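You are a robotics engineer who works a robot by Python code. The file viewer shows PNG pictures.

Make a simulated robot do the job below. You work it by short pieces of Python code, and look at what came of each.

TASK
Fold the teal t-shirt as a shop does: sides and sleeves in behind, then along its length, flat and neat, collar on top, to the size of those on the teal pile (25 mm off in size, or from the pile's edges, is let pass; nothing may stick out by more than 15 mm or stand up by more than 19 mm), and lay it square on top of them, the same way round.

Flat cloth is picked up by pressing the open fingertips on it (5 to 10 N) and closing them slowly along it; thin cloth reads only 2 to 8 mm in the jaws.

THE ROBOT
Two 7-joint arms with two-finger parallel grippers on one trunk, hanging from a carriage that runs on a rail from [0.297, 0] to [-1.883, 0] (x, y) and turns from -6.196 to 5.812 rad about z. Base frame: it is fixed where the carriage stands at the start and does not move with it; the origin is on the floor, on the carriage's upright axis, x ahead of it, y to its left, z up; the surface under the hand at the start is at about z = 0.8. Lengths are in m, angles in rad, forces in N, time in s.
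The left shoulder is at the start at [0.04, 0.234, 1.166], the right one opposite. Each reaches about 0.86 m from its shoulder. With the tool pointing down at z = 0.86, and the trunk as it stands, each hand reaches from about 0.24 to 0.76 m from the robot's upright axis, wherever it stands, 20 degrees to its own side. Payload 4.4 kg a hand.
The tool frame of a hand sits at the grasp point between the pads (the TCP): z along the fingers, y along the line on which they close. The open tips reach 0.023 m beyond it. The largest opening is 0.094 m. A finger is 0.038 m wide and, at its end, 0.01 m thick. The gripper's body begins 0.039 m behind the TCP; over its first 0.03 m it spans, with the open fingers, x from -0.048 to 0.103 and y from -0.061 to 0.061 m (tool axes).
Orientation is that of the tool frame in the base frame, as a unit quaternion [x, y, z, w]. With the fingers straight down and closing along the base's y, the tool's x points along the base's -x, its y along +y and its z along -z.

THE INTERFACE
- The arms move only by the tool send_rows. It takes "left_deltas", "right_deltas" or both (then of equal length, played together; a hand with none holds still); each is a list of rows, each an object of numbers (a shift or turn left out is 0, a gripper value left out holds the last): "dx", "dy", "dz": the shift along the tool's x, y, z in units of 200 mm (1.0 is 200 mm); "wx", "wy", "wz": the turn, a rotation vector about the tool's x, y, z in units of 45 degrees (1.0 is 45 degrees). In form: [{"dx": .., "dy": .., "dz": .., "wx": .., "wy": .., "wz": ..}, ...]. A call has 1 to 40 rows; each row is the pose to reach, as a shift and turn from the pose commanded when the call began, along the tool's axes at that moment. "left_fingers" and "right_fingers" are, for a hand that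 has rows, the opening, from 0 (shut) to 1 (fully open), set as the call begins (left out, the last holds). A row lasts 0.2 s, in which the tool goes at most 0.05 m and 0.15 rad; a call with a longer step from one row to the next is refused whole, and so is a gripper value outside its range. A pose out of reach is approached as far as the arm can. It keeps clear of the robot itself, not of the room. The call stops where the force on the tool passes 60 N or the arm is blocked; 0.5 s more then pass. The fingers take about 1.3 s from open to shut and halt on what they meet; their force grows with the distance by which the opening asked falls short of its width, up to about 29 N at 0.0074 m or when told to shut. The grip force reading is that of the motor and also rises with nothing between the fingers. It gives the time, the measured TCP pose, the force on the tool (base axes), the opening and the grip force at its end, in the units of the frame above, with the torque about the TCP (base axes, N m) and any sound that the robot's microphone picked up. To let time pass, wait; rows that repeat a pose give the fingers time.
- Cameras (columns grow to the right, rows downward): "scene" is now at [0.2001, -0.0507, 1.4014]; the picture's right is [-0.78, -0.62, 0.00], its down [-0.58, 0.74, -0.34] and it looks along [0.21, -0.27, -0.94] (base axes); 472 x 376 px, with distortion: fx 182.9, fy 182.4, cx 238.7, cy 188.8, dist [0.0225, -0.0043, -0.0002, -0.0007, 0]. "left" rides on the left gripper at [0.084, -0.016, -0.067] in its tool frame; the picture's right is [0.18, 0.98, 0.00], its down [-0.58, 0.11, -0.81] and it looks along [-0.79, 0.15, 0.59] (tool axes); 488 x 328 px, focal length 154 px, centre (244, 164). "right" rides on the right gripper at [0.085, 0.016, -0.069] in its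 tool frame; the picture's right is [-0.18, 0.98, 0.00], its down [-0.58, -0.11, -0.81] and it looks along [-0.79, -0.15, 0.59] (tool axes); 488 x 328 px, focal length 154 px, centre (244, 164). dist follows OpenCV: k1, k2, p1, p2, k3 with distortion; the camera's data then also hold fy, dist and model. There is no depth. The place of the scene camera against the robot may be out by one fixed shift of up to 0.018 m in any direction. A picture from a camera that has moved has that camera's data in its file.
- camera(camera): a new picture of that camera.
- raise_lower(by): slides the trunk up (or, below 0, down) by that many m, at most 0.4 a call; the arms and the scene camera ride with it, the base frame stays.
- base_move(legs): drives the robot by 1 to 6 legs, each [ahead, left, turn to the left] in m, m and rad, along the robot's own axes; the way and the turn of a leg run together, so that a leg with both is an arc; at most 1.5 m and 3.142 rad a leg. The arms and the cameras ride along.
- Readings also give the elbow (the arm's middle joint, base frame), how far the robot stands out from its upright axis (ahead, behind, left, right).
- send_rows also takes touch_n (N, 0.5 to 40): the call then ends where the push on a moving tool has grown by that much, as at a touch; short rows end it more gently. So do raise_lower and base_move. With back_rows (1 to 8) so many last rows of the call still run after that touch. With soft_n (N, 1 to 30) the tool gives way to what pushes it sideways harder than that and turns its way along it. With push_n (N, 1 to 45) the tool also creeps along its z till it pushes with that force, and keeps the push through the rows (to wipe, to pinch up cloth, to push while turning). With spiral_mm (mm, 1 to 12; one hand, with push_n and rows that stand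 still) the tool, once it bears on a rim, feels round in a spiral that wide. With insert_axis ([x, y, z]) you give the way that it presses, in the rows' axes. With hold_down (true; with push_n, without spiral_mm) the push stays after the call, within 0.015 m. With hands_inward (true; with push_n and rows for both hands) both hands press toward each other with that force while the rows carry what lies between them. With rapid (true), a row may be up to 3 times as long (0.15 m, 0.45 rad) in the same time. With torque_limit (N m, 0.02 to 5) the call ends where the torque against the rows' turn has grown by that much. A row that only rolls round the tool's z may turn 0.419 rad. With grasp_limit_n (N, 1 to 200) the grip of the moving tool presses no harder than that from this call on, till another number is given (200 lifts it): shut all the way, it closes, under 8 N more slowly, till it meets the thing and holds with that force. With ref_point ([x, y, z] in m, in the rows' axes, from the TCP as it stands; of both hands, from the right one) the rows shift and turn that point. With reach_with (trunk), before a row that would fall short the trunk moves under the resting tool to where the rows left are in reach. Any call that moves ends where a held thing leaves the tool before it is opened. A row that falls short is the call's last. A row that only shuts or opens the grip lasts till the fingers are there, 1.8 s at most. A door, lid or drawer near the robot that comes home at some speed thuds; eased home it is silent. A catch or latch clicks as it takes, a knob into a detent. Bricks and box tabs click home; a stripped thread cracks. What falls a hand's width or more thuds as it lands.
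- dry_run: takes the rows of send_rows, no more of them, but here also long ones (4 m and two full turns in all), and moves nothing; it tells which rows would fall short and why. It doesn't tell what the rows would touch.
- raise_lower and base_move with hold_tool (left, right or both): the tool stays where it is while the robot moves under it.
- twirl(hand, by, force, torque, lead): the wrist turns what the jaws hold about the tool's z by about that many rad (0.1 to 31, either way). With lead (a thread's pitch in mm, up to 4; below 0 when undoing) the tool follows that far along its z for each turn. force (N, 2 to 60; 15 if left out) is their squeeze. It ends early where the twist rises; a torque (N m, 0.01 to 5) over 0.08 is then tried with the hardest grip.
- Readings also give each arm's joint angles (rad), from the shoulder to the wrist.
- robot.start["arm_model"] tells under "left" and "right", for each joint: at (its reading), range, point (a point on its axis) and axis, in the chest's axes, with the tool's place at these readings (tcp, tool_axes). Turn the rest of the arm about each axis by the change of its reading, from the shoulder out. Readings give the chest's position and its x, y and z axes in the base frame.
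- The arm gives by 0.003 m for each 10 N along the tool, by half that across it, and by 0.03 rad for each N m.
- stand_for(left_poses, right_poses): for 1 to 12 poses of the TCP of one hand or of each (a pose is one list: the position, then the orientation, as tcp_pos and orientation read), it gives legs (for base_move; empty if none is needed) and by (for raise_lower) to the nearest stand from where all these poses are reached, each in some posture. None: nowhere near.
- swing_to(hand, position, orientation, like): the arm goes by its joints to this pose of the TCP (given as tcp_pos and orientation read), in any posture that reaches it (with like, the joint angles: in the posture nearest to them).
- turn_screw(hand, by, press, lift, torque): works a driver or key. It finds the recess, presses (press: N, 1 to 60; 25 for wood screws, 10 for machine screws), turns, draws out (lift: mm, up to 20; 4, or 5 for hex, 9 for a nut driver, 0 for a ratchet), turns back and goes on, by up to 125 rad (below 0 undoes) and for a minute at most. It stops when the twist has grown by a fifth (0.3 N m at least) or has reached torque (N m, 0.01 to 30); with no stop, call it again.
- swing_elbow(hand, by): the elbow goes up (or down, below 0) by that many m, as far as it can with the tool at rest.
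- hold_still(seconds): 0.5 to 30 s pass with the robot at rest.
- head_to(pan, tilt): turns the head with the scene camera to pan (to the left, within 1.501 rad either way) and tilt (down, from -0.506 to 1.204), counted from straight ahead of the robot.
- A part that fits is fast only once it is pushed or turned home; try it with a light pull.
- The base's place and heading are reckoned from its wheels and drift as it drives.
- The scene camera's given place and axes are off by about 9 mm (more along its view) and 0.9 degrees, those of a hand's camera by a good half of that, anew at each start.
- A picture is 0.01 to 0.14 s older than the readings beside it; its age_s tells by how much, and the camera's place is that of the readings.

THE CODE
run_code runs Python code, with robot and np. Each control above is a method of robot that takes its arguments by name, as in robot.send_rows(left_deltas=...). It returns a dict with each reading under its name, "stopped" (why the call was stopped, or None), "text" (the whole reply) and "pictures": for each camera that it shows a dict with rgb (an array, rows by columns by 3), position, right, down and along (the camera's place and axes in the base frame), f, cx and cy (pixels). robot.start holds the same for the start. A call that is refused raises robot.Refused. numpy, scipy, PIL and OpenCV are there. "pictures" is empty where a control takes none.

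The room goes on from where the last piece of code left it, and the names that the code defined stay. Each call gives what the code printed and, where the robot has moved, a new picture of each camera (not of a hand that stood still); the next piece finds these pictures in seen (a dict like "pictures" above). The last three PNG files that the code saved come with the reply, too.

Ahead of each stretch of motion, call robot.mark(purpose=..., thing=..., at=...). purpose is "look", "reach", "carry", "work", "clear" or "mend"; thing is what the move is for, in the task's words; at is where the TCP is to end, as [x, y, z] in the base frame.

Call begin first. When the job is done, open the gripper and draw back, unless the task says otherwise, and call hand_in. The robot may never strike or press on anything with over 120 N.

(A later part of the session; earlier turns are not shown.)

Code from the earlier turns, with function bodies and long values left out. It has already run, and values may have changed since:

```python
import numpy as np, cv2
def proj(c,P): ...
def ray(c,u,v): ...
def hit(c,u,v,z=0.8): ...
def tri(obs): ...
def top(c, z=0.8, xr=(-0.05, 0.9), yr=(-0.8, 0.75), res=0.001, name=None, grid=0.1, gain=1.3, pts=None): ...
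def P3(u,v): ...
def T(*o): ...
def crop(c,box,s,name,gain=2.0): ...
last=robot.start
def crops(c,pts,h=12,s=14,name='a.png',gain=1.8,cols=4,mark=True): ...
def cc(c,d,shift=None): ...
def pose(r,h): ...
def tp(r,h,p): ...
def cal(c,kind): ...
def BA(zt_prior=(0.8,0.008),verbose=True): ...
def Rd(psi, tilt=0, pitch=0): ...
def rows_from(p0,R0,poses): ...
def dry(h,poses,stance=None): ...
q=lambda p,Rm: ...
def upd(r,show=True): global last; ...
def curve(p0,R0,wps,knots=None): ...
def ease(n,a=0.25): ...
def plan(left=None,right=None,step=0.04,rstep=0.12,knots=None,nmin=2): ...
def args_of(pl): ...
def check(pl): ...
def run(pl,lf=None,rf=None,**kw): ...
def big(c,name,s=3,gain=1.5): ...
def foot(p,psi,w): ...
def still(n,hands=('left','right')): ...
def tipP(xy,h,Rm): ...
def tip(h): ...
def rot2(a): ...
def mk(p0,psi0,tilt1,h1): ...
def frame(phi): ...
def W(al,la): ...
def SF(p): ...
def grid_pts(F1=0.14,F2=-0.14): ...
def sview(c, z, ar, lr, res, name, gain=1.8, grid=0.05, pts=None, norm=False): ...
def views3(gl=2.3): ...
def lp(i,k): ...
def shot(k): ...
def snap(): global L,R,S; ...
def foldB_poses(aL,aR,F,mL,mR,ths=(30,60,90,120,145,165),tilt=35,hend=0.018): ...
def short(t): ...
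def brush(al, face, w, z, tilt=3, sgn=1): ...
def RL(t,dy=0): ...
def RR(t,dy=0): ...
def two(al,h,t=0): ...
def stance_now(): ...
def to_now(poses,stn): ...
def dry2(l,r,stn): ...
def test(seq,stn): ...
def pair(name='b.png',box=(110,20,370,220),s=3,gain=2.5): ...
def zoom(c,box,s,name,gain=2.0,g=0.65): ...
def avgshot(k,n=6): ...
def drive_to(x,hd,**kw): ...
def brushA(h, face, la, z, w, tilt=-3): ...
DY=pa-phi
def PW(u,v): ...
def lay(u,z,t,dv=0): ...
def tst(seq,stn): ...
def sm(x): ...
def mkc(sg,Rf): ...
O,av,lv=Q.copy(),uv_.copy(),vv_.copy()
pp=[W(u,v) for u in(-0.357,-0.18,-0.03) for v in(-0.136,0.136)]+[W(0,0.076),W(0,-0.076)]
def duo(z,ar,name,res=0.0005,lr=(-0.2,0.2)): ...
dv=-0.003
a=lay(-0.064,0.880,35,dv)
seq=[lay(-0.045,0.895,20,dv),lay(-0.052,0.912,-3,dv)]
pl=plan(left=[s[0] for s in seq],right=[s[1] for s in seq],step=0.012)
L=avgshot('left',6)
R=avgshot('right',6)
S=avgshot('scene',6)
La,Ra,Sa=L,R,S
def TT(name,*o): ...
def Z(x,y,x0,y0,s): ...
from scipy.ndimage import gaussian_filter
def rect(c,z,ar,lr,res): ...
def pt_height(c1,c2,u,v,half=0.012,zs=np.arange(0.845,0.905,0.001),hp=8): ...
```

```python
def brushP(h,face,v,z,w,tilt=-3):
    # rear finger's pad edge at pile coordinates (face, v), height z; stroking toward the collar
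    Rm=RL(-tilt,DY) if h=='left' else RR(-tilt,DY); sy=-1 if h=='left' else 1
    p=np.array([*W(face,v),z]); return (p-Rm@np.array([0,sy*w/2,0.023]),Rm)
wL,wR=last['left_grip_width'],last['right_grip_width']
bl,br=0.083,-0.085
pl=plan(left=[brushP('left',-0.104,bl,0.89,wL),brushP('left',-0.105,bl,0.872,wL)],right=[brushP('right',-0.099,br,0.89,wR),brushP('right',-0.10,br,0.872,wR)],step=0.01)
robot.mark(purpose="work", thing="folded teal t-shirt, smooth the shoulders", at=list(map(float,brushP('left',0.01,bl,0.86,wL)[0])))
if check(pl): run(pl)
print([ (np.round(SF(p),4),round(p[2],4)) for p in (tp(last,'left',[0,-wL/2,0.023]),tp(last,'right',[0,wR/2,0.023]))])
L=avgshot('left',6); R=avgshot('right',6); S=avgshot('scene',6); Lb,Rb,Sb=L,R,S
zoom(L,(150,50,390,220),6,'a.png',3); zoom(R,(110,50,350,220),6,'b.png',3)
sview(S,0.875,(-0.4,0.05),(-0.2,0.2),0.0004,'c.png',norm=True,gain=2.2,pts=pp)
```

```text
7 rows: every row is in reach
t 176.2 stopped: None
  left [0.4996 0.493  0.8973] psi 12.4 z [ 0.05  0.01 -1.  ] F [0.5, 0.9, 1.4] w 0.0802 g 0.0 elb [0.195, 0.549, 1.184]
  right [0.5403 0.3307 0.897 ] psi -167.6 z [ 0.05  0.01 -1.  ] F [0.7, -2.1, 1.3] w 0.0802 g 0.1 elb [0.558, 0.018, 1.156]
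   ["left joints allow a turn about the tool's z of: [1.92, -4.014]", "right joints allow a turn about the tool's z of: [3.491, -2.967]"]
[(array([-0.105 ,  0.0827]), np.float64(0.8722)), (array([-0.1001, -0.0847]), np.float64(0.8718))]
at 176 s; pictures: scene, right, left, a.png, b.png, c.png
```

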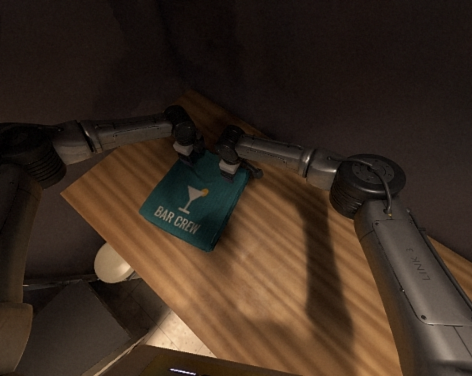

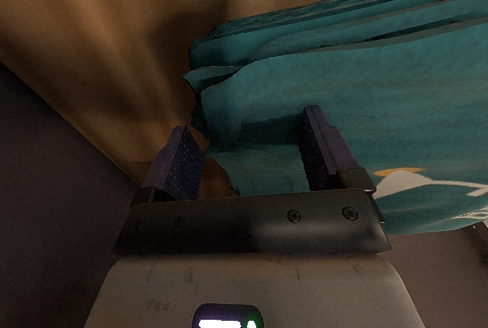

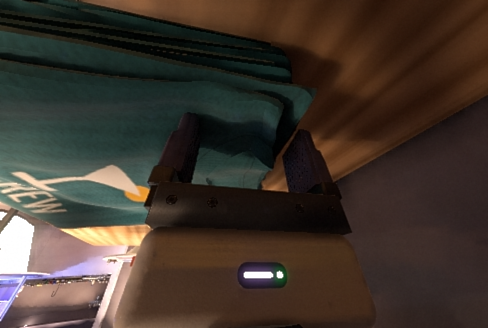

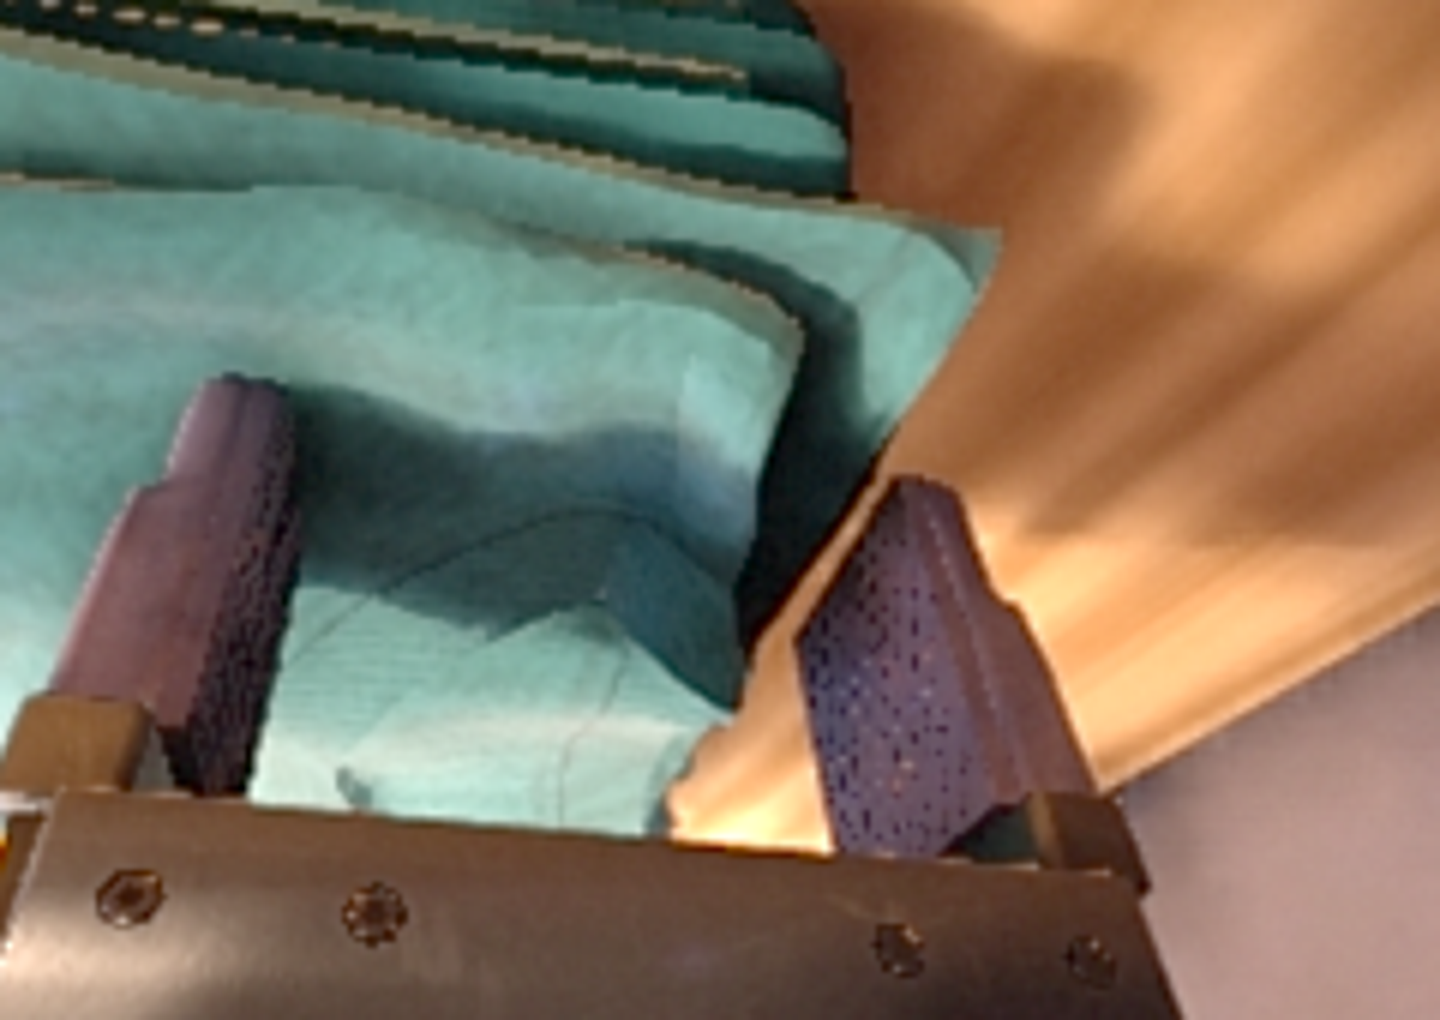

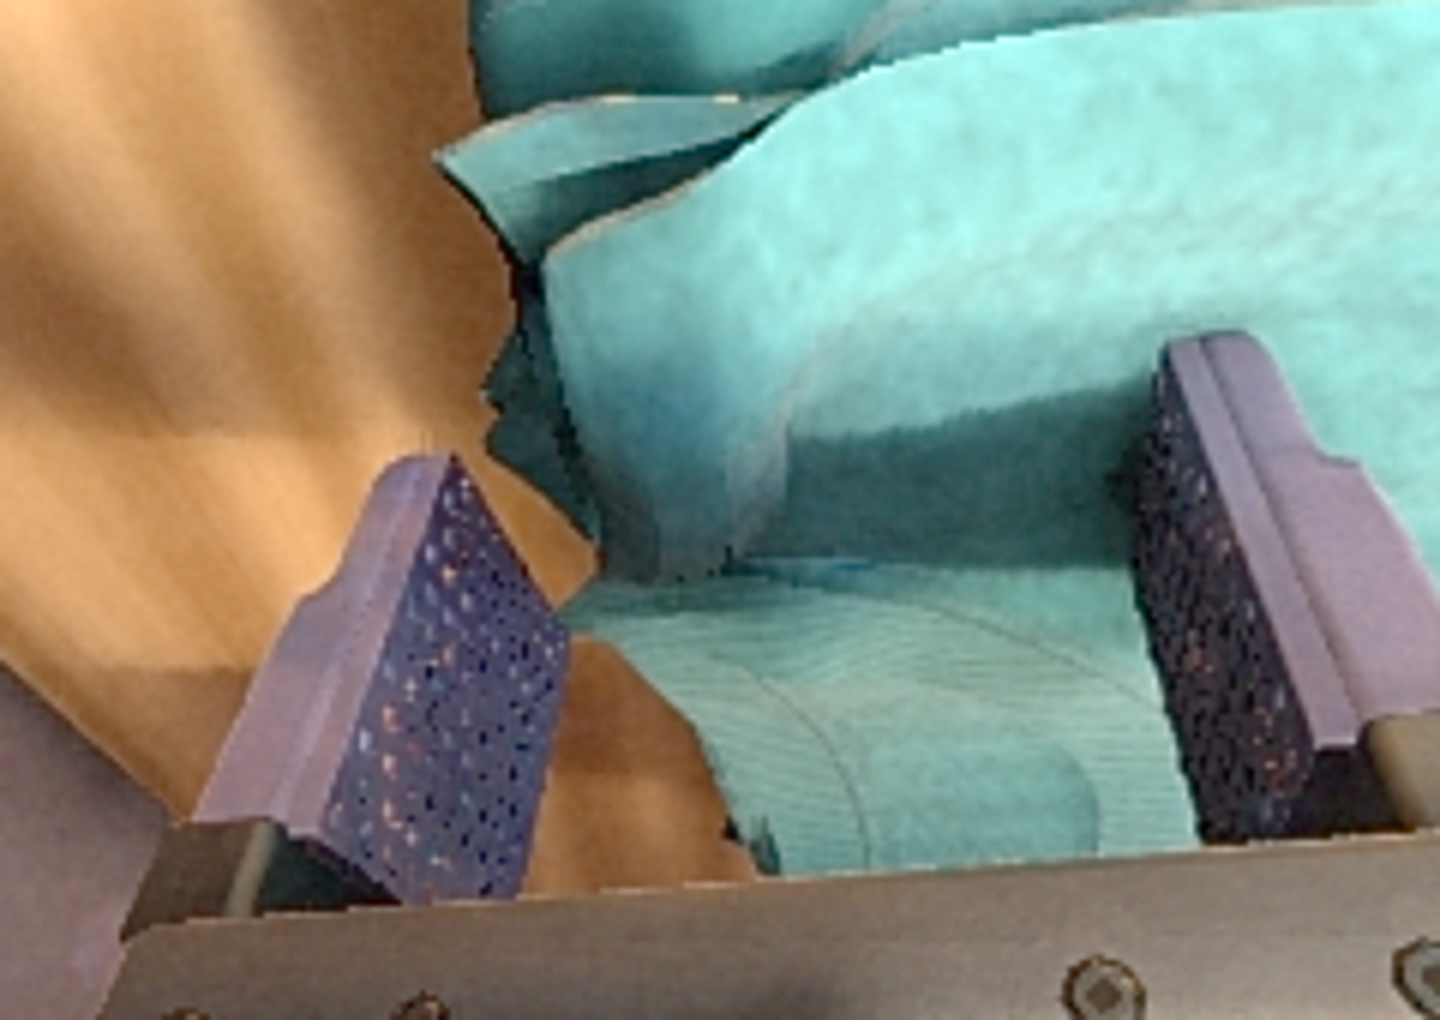

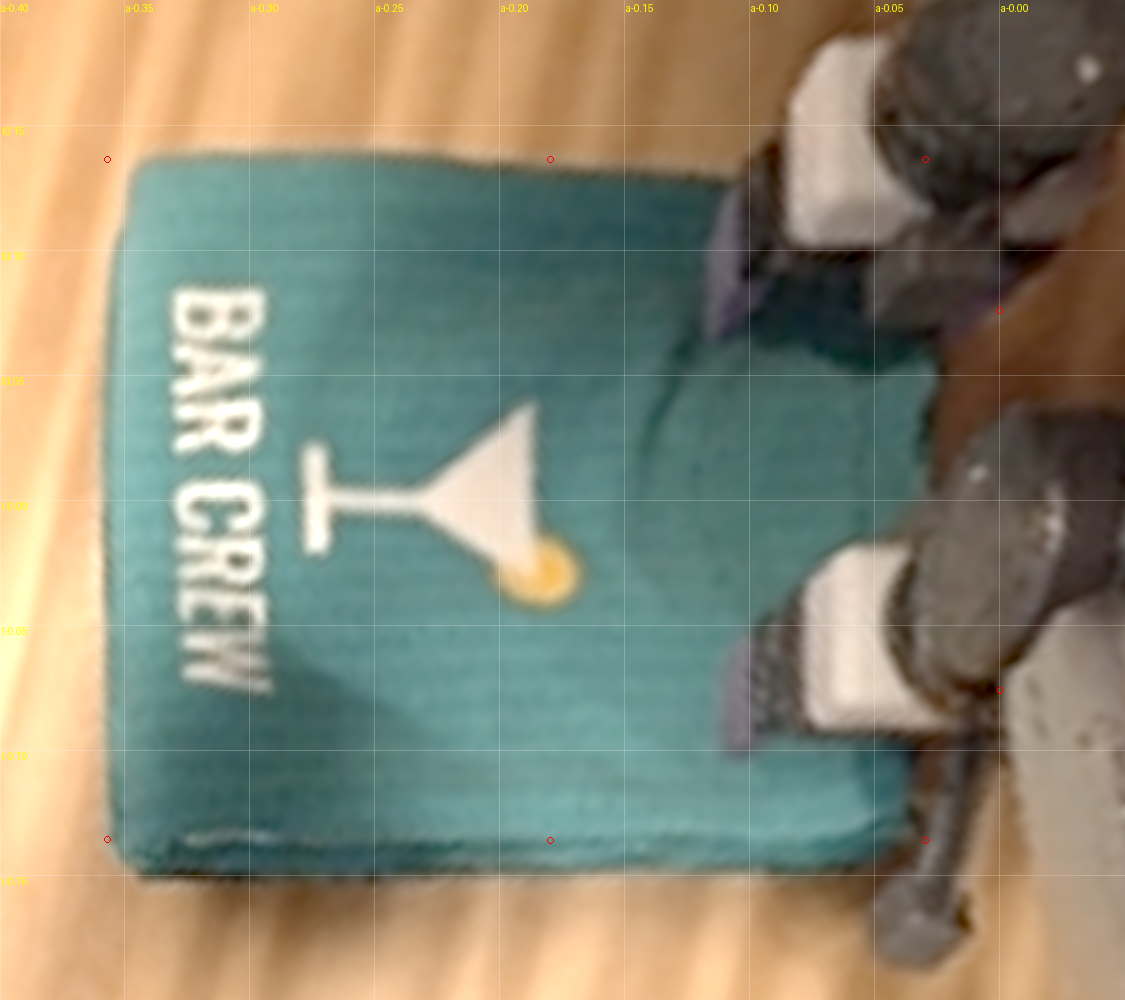

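```python
import inspect
L=avgshot('left',5); R=avgshot('right',5); S=avgshot('scene',5)
pair('a.png',box=(60,0,430,260),s=3,gain=2.5)
sview(S,0.87,(-0.42,0.08),(-0.2,0.2),0.0005,'b.png',norm=True,gain=1.8,pts=pp)
duo(0.87,(-0.2,0.06),'c.png')
```

```text
at 176 s; pictures: b.png, c.png
```

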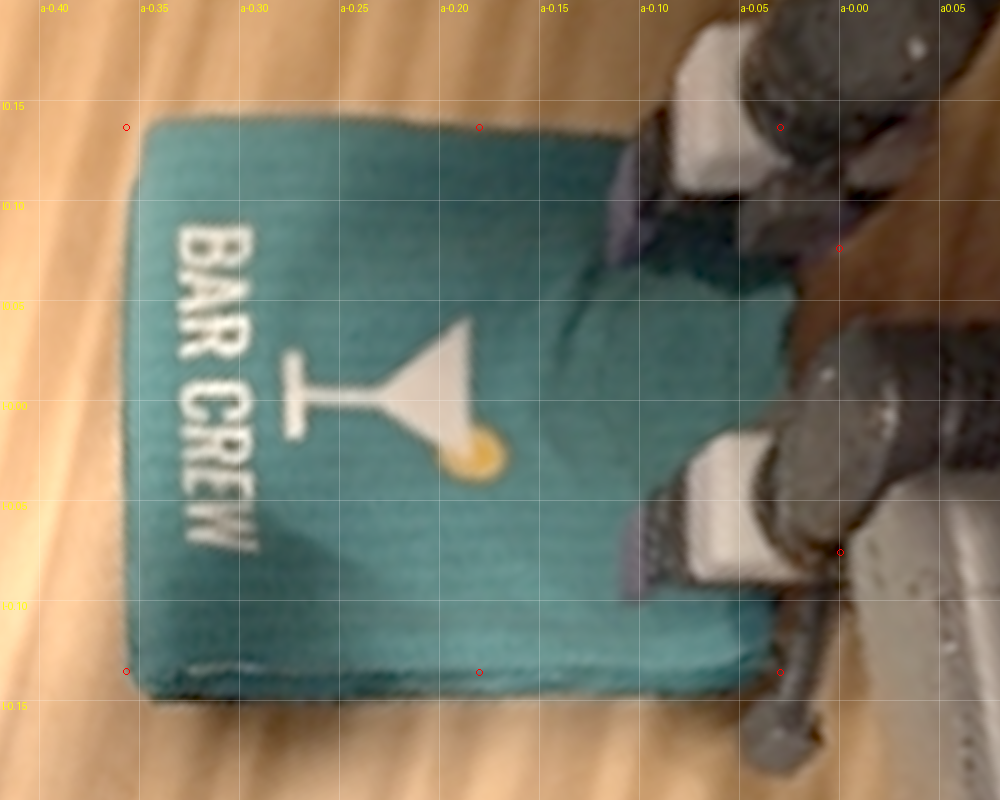

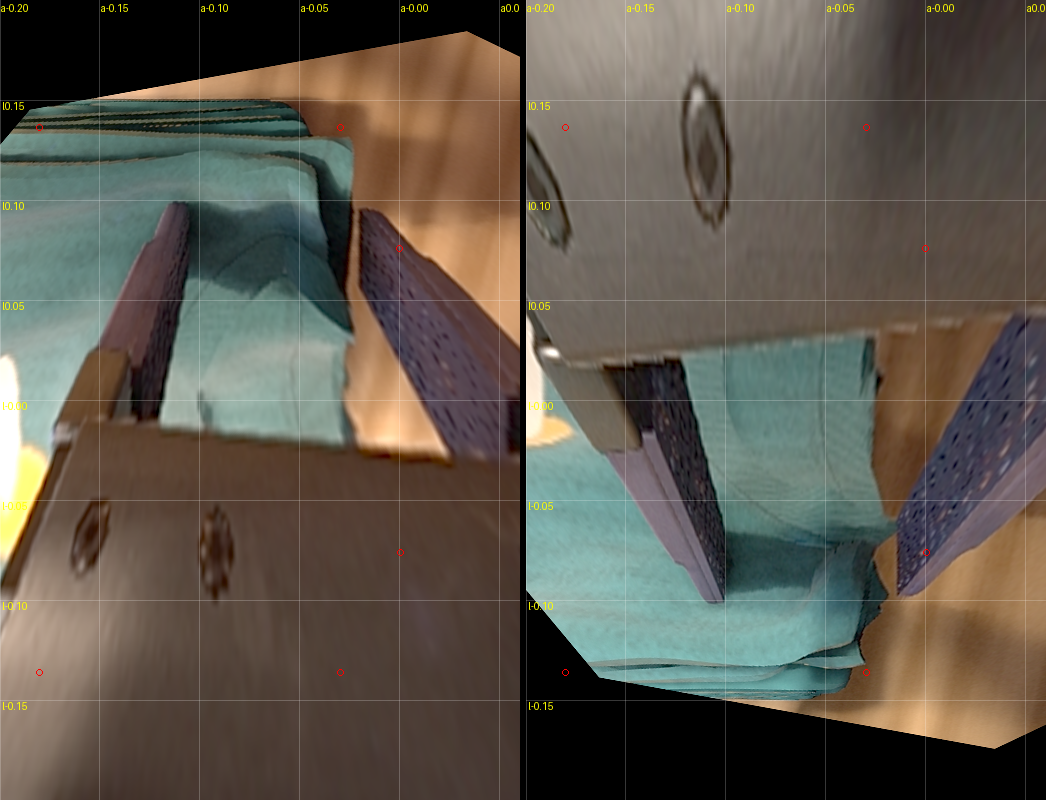

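View a.png

```text
The path a.png is not an absolute path, it should start with `/`. Maybe you meant /a.png?
```

```python
import os
print(os.getcwd())
zoom(L,(130,40,350,220),5,'a.png',gain=1.8)
zoom(R,(140,40,360,220),5,'b.png',gain=1.8)
zoom(La,(130,40,350,220),5,'c.png',gain=1.8)
```

```text
/workdir/runs/start0
at 176 s; pictures: a.png, b.png, c.png
```

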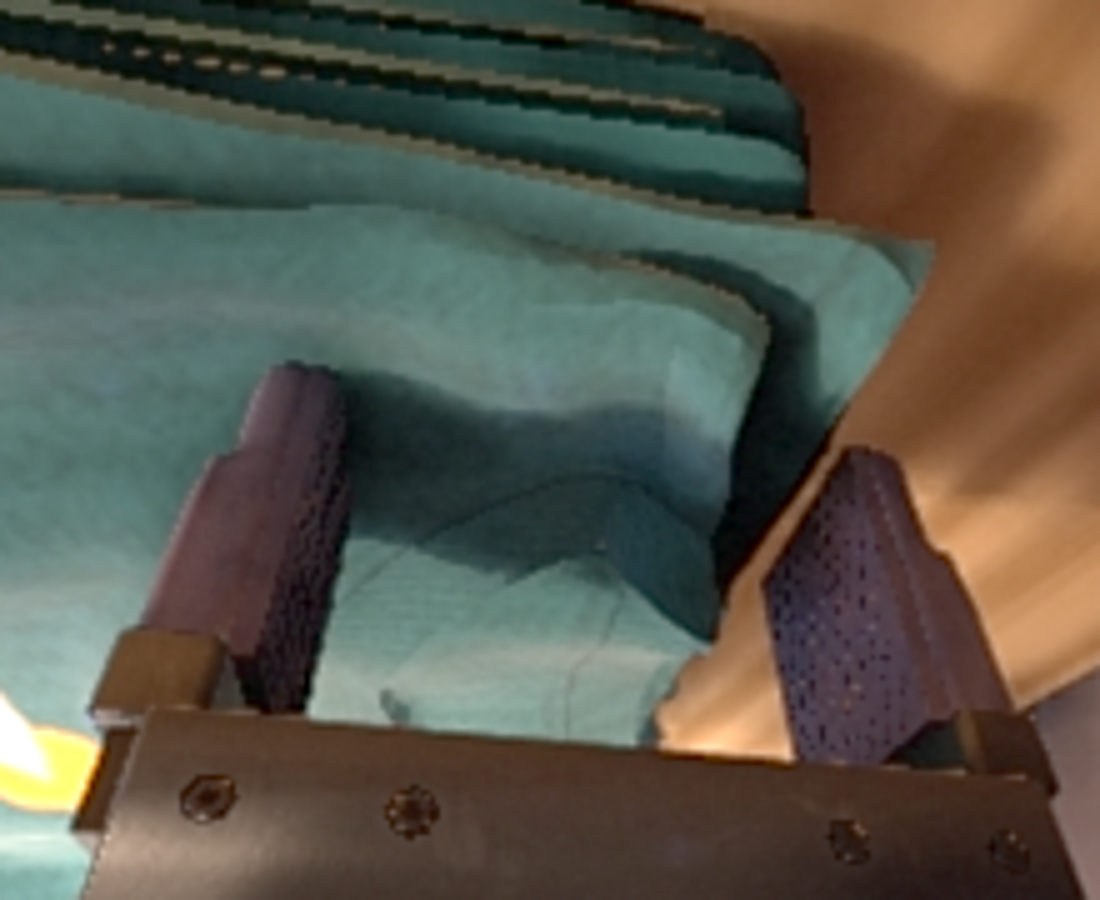

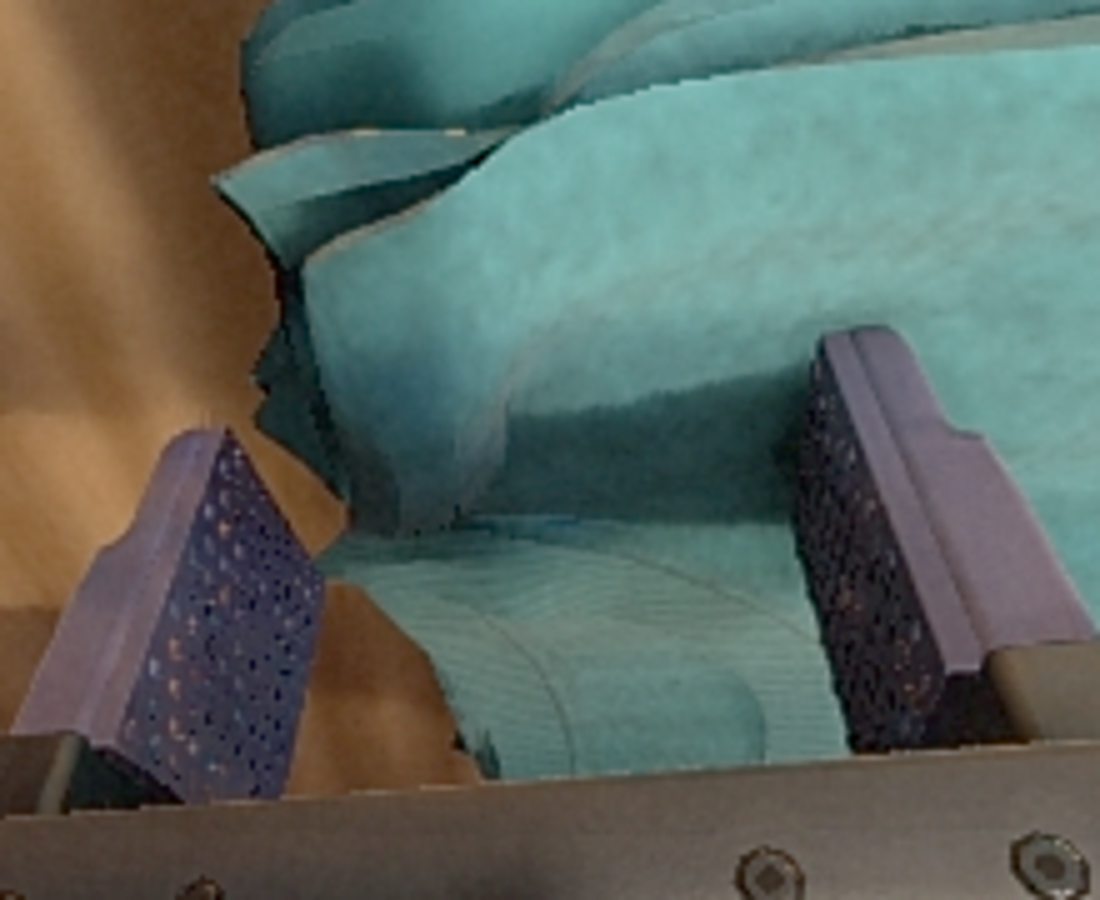

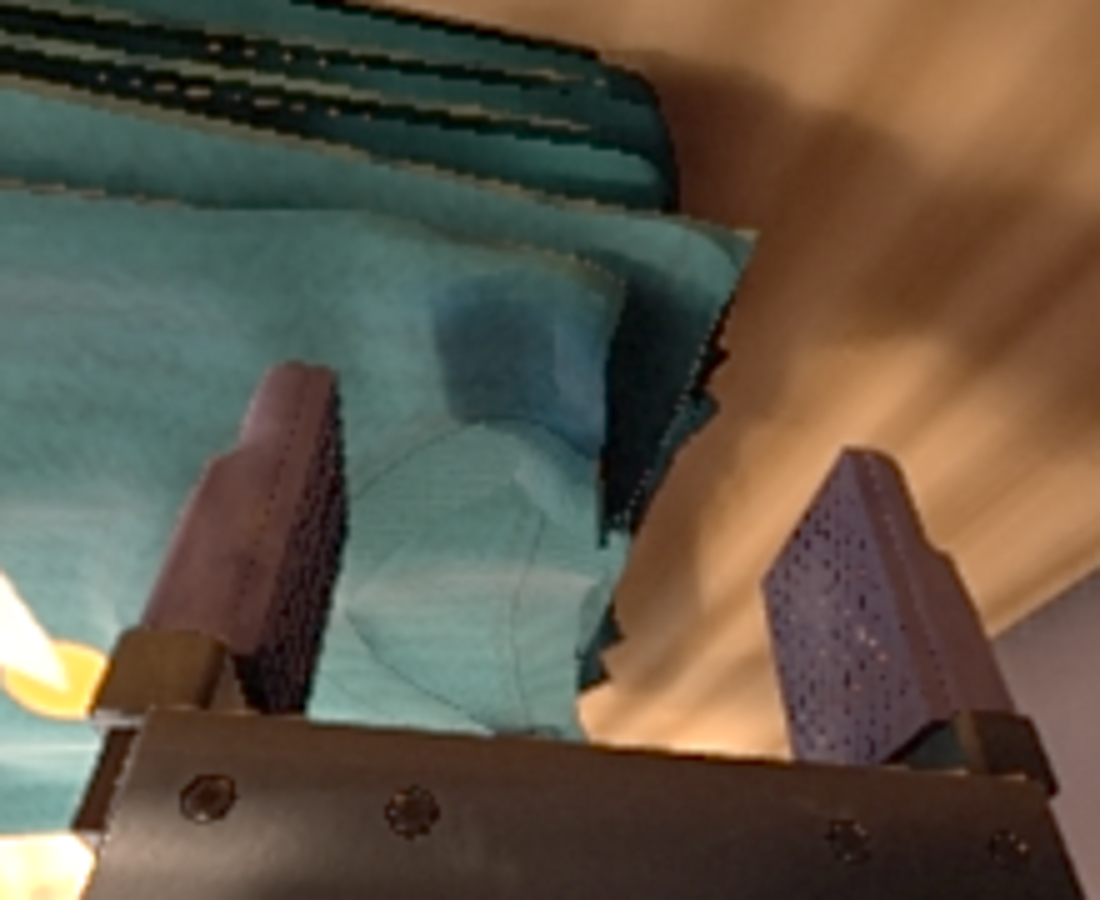

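```python
wL=last['left_grip_width']; wR=last['right_grip_width']
bl,br=0.083,-0.085
way=[(-0.095,0.8695),(-0.07,0.869),(-0.05,0.869)]
pl=plan(left=[brushP('left',f,bl,z,wL) for f,z in way],right=[brushP('right',f,br,z,wR) for f,z in way],step=0.012)
print(len(pl['left']))
robot.mark(purpose='work',thing='folded teal t-shirt, smooth the shoulders',at=[float(x) for x in pl['left'][-1][0]])
r=run(pl)
print(r['stopped'],last['left_contact_force'],last['right_contact_force'])
L=avgshot('left',4); R=avgshot('right',4); S=avgshot('scene',4)
Lc,Rc,Sc=L,R,S
zoom(L,(130,40,350,220),5,'a.png',gain=1.8)
zoom(R,(140,40,360,220),5,'b.png',gain=1.8)
sview(S,0.87,(-0.42,0.08),(-0.2,0.2),0.0005,'c.png',norm=True,gain=1.8,pts=pp)
```

```text
6
t 177.9 stopped: None
  left [0.5528 0.5041 0.8943] psi 12.3 z [ 0.05  0.01 -1.  ] F [-4.2, 0.8, 0.5] w 0.0803 g 0.0 elb [0.24, 0.518, 1.173]
  right [0.5888 0.3411 0.894 ] psi -167.6 z [ 0.05  0.01 -1.  ] F [-2.0, -2.1, -0.7] w 0.0805 g 0.9 elb [0.549, 0.029, 1.153]
   ["left joints allow a turn about the tool's z of: [1.745, -4.189]", "right joints allow a turn about the tool's z of: [3.316, -2.793]"]
None [-4.2, 0.8, 0.5] [-2.0, -2.1, -0.7]
at 178 s; pictures: scene, right, left, a.png, b.png, c.png
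```

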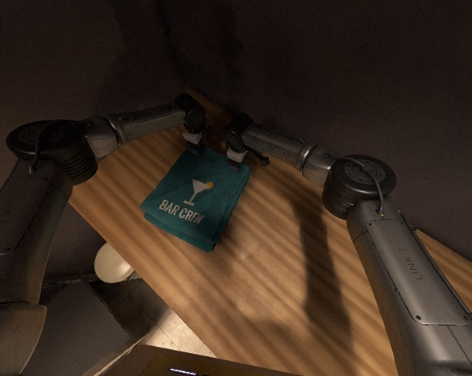

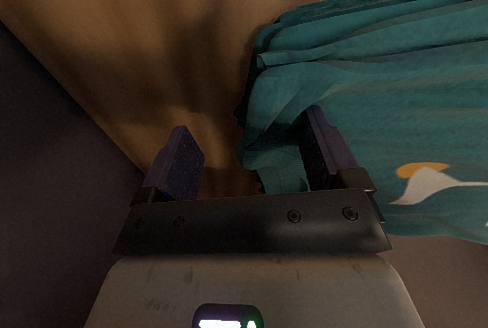

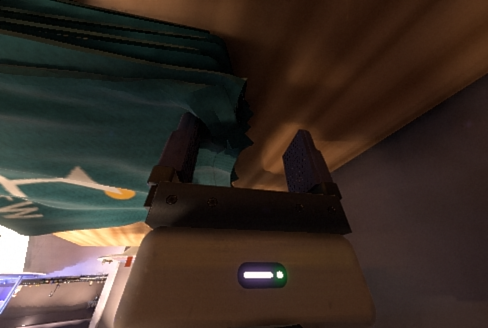

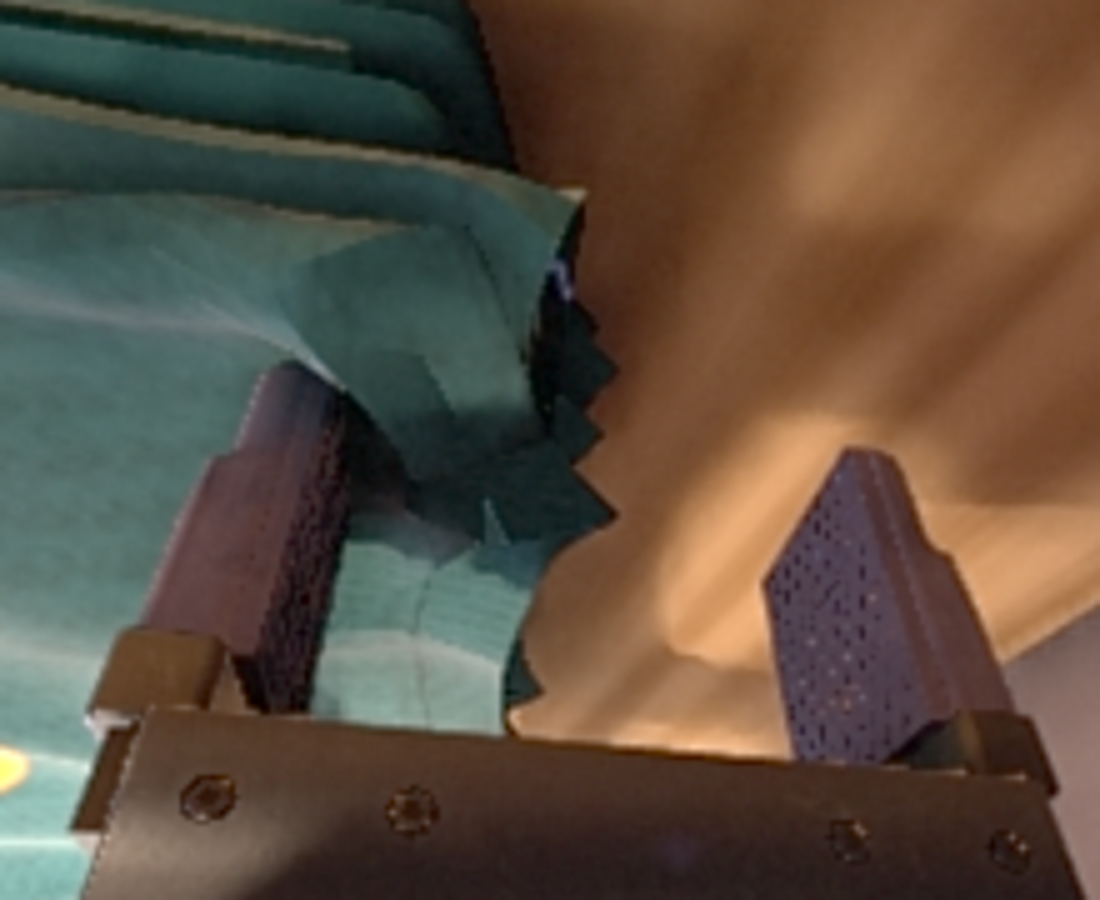

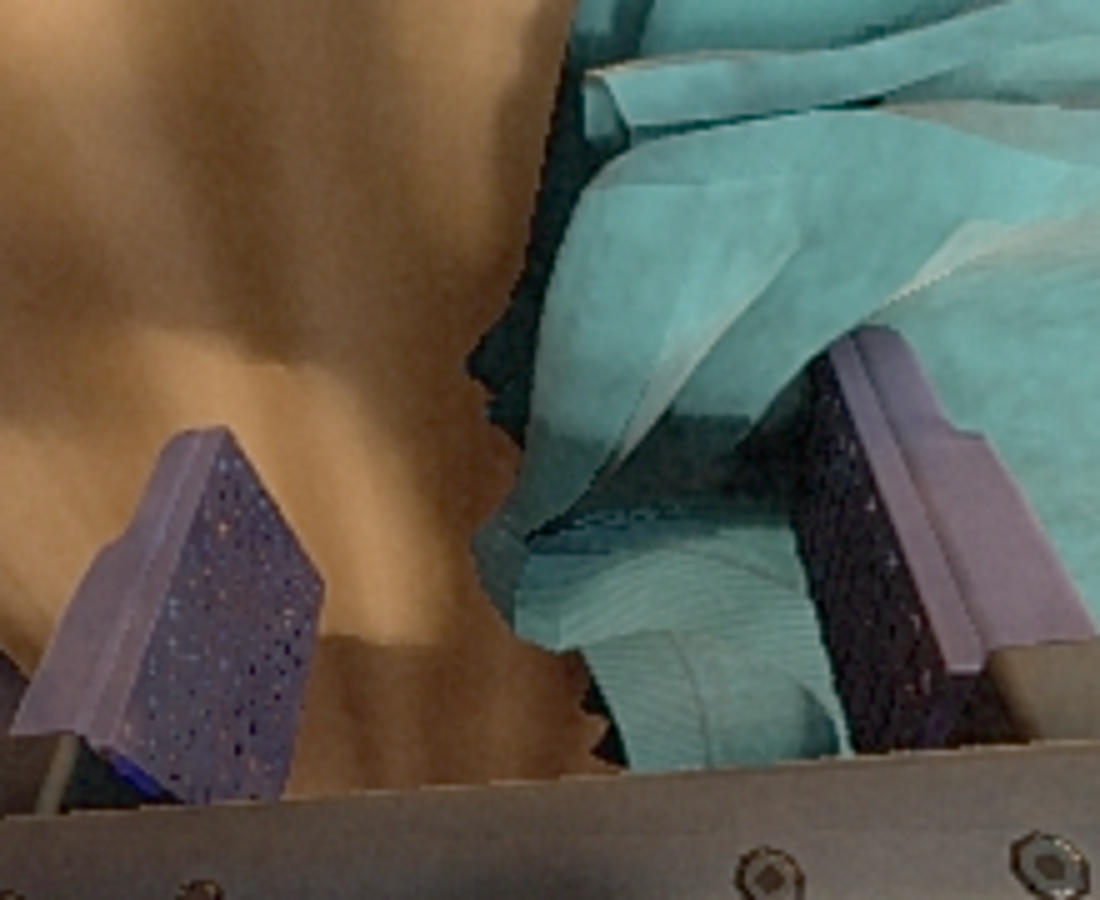

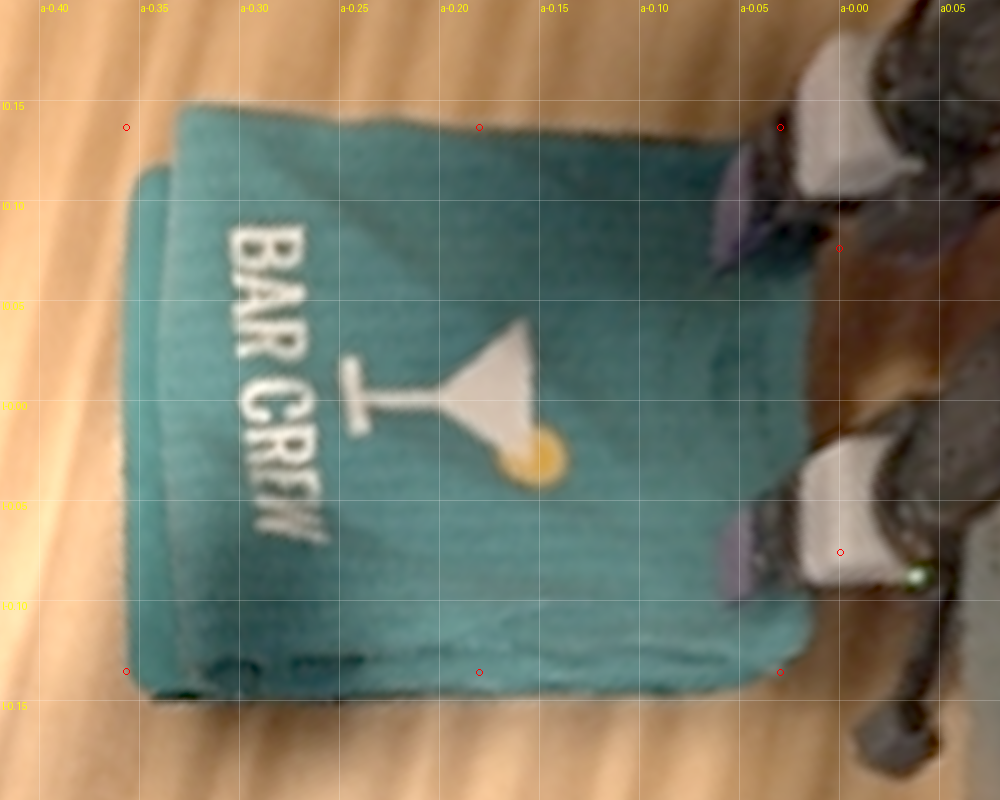

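```python
duo(0.868,(-0.2,0.06),'a.png')
zoom(L,(0,0,300,260),4,'b.png',gain=2.2)
zoom(R,(200,0,488,260),4,'c.png',gain=2.2)
print(SF(S['position']),S['position'], SF(L['position']),L['position'][2],SF(R['position']),R['position'][2])
```

```text
[-0.33548947 -0.24111203] [0.306112   0.11897112 1.48437423] [-0.0354122  0.1755002] 0.9679254177136247 [-0.02938476 -0.16567218] 0.9584479594559421
at 178 s; pictures: a.png, b.png, c.png
```

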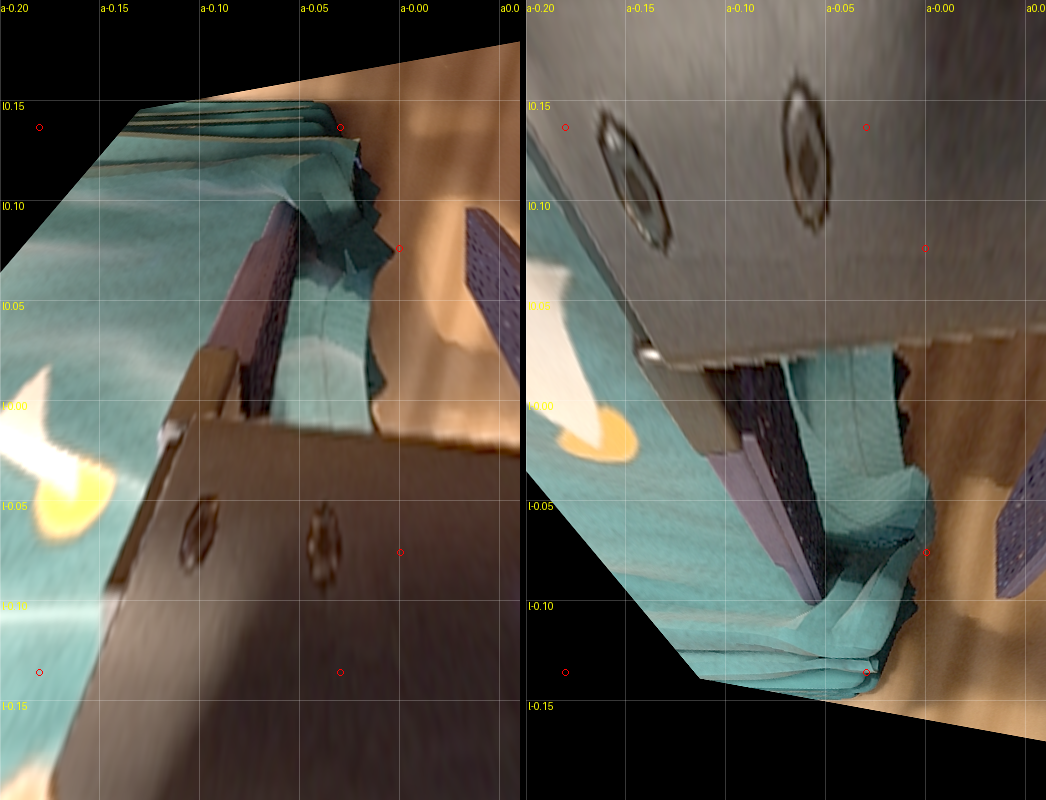

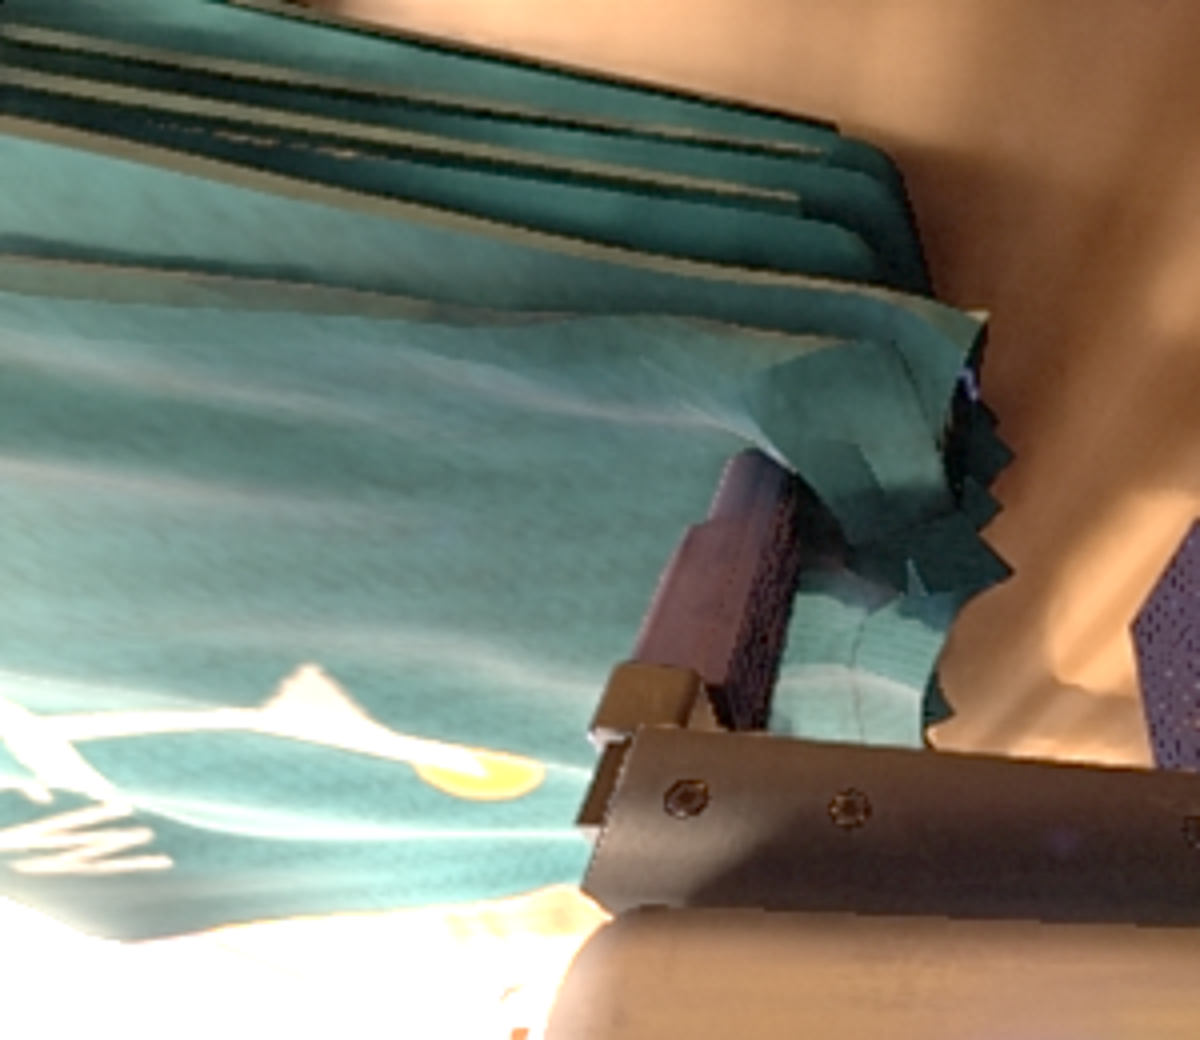

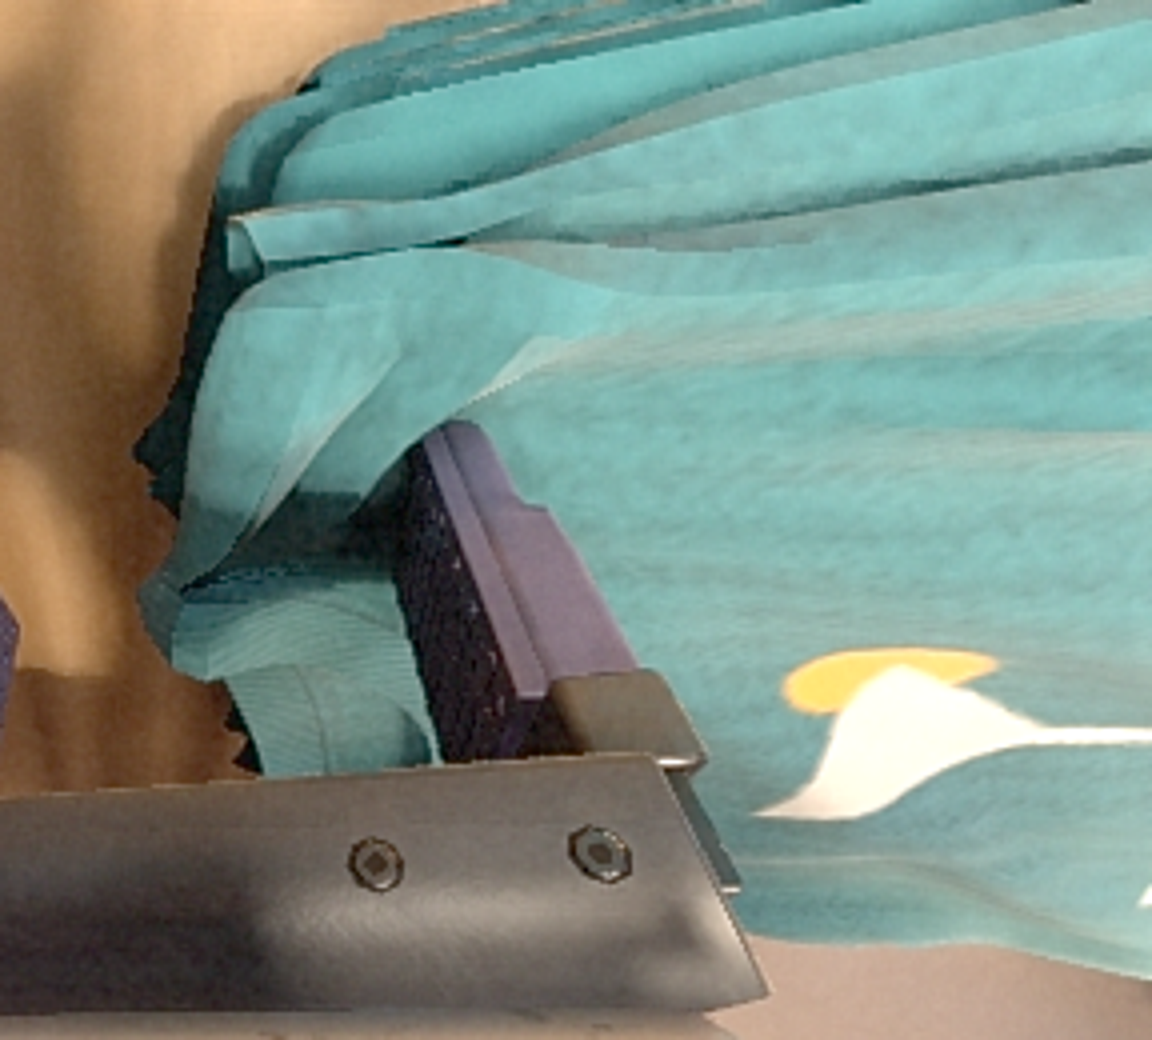

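```python
way=[(-0.058,0.869),(-0.066,0.8695),(-0.069,0.878),(-0.072,0.895),(-0.085,0.912)]
pl=plan(left=[brushP('left',f,bl,z,wL) for f,z in way],right=[brushP('right',f,br,z,wR) for f,z in way],step=0.012)
print(len(pl['left']))
for p,_ in pl['left']: print(np.round(SF(p),4),round(p[2],4))
robot.mark(purpose='mend',thing='folded teal t-shirt, draw out the bunched shoulders',at=[float(x) for x in pl['left'][-1][0]])
r=run(pl)
L=avgshot('left',4); R=avgshot('right',4); S=avgshot('scene',4)
Ld,Rd,Sd=L,R,S
zoom(L,(130,40,350,220),5,'a.png',gain=1.8)
zoom(R,(140,40,360,220),5,'b.png',gain=1.8)
sview(S,0.87,(-0.42,0.08),(-0.2,0.2),0.0005,'c.png',norm=True,gain=1.8,pts=pp)
```

```text
8
[-0.0145  0.0825] 0.8941
[-0.0227  0.0831] 0.8942
[-0.0293  0.083 ] 0.8992
[-0.0314  0.083 ] 0.9102
[-0.0333  0.083 ] 0.9204
[-0.0382  0.083 ] 0.9292
[-0.044  0.083] 0.9352
[-0.0462  0.083 ] 0.9371
t 180.2 stopped: None
  left [0.5196 0.4991 0.9363] psi 12.4 z [ 0.06  0.01 -1.  ] F [0.8, 0.4, -0.5] w 0.0802 g 0.0 elb [0.204, 0.548, 1.201]
  right [0.5563 0.3331 0.9369] psi -168.1 z [ 0.06  0.01 -1.  ] F [2.4, -1.5, -1.7] w 0.0802 g 0.1 elb [0.568, 0.015, 1.179]
   ["left joints allow a turn about the tool's z of: [1.92, -4.014]", "right joints allow a turn about the tool's z of: [3.142, -2.967]"]
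at 180 s; pictures: scene, right, left, a.png, b.png, c.png
```

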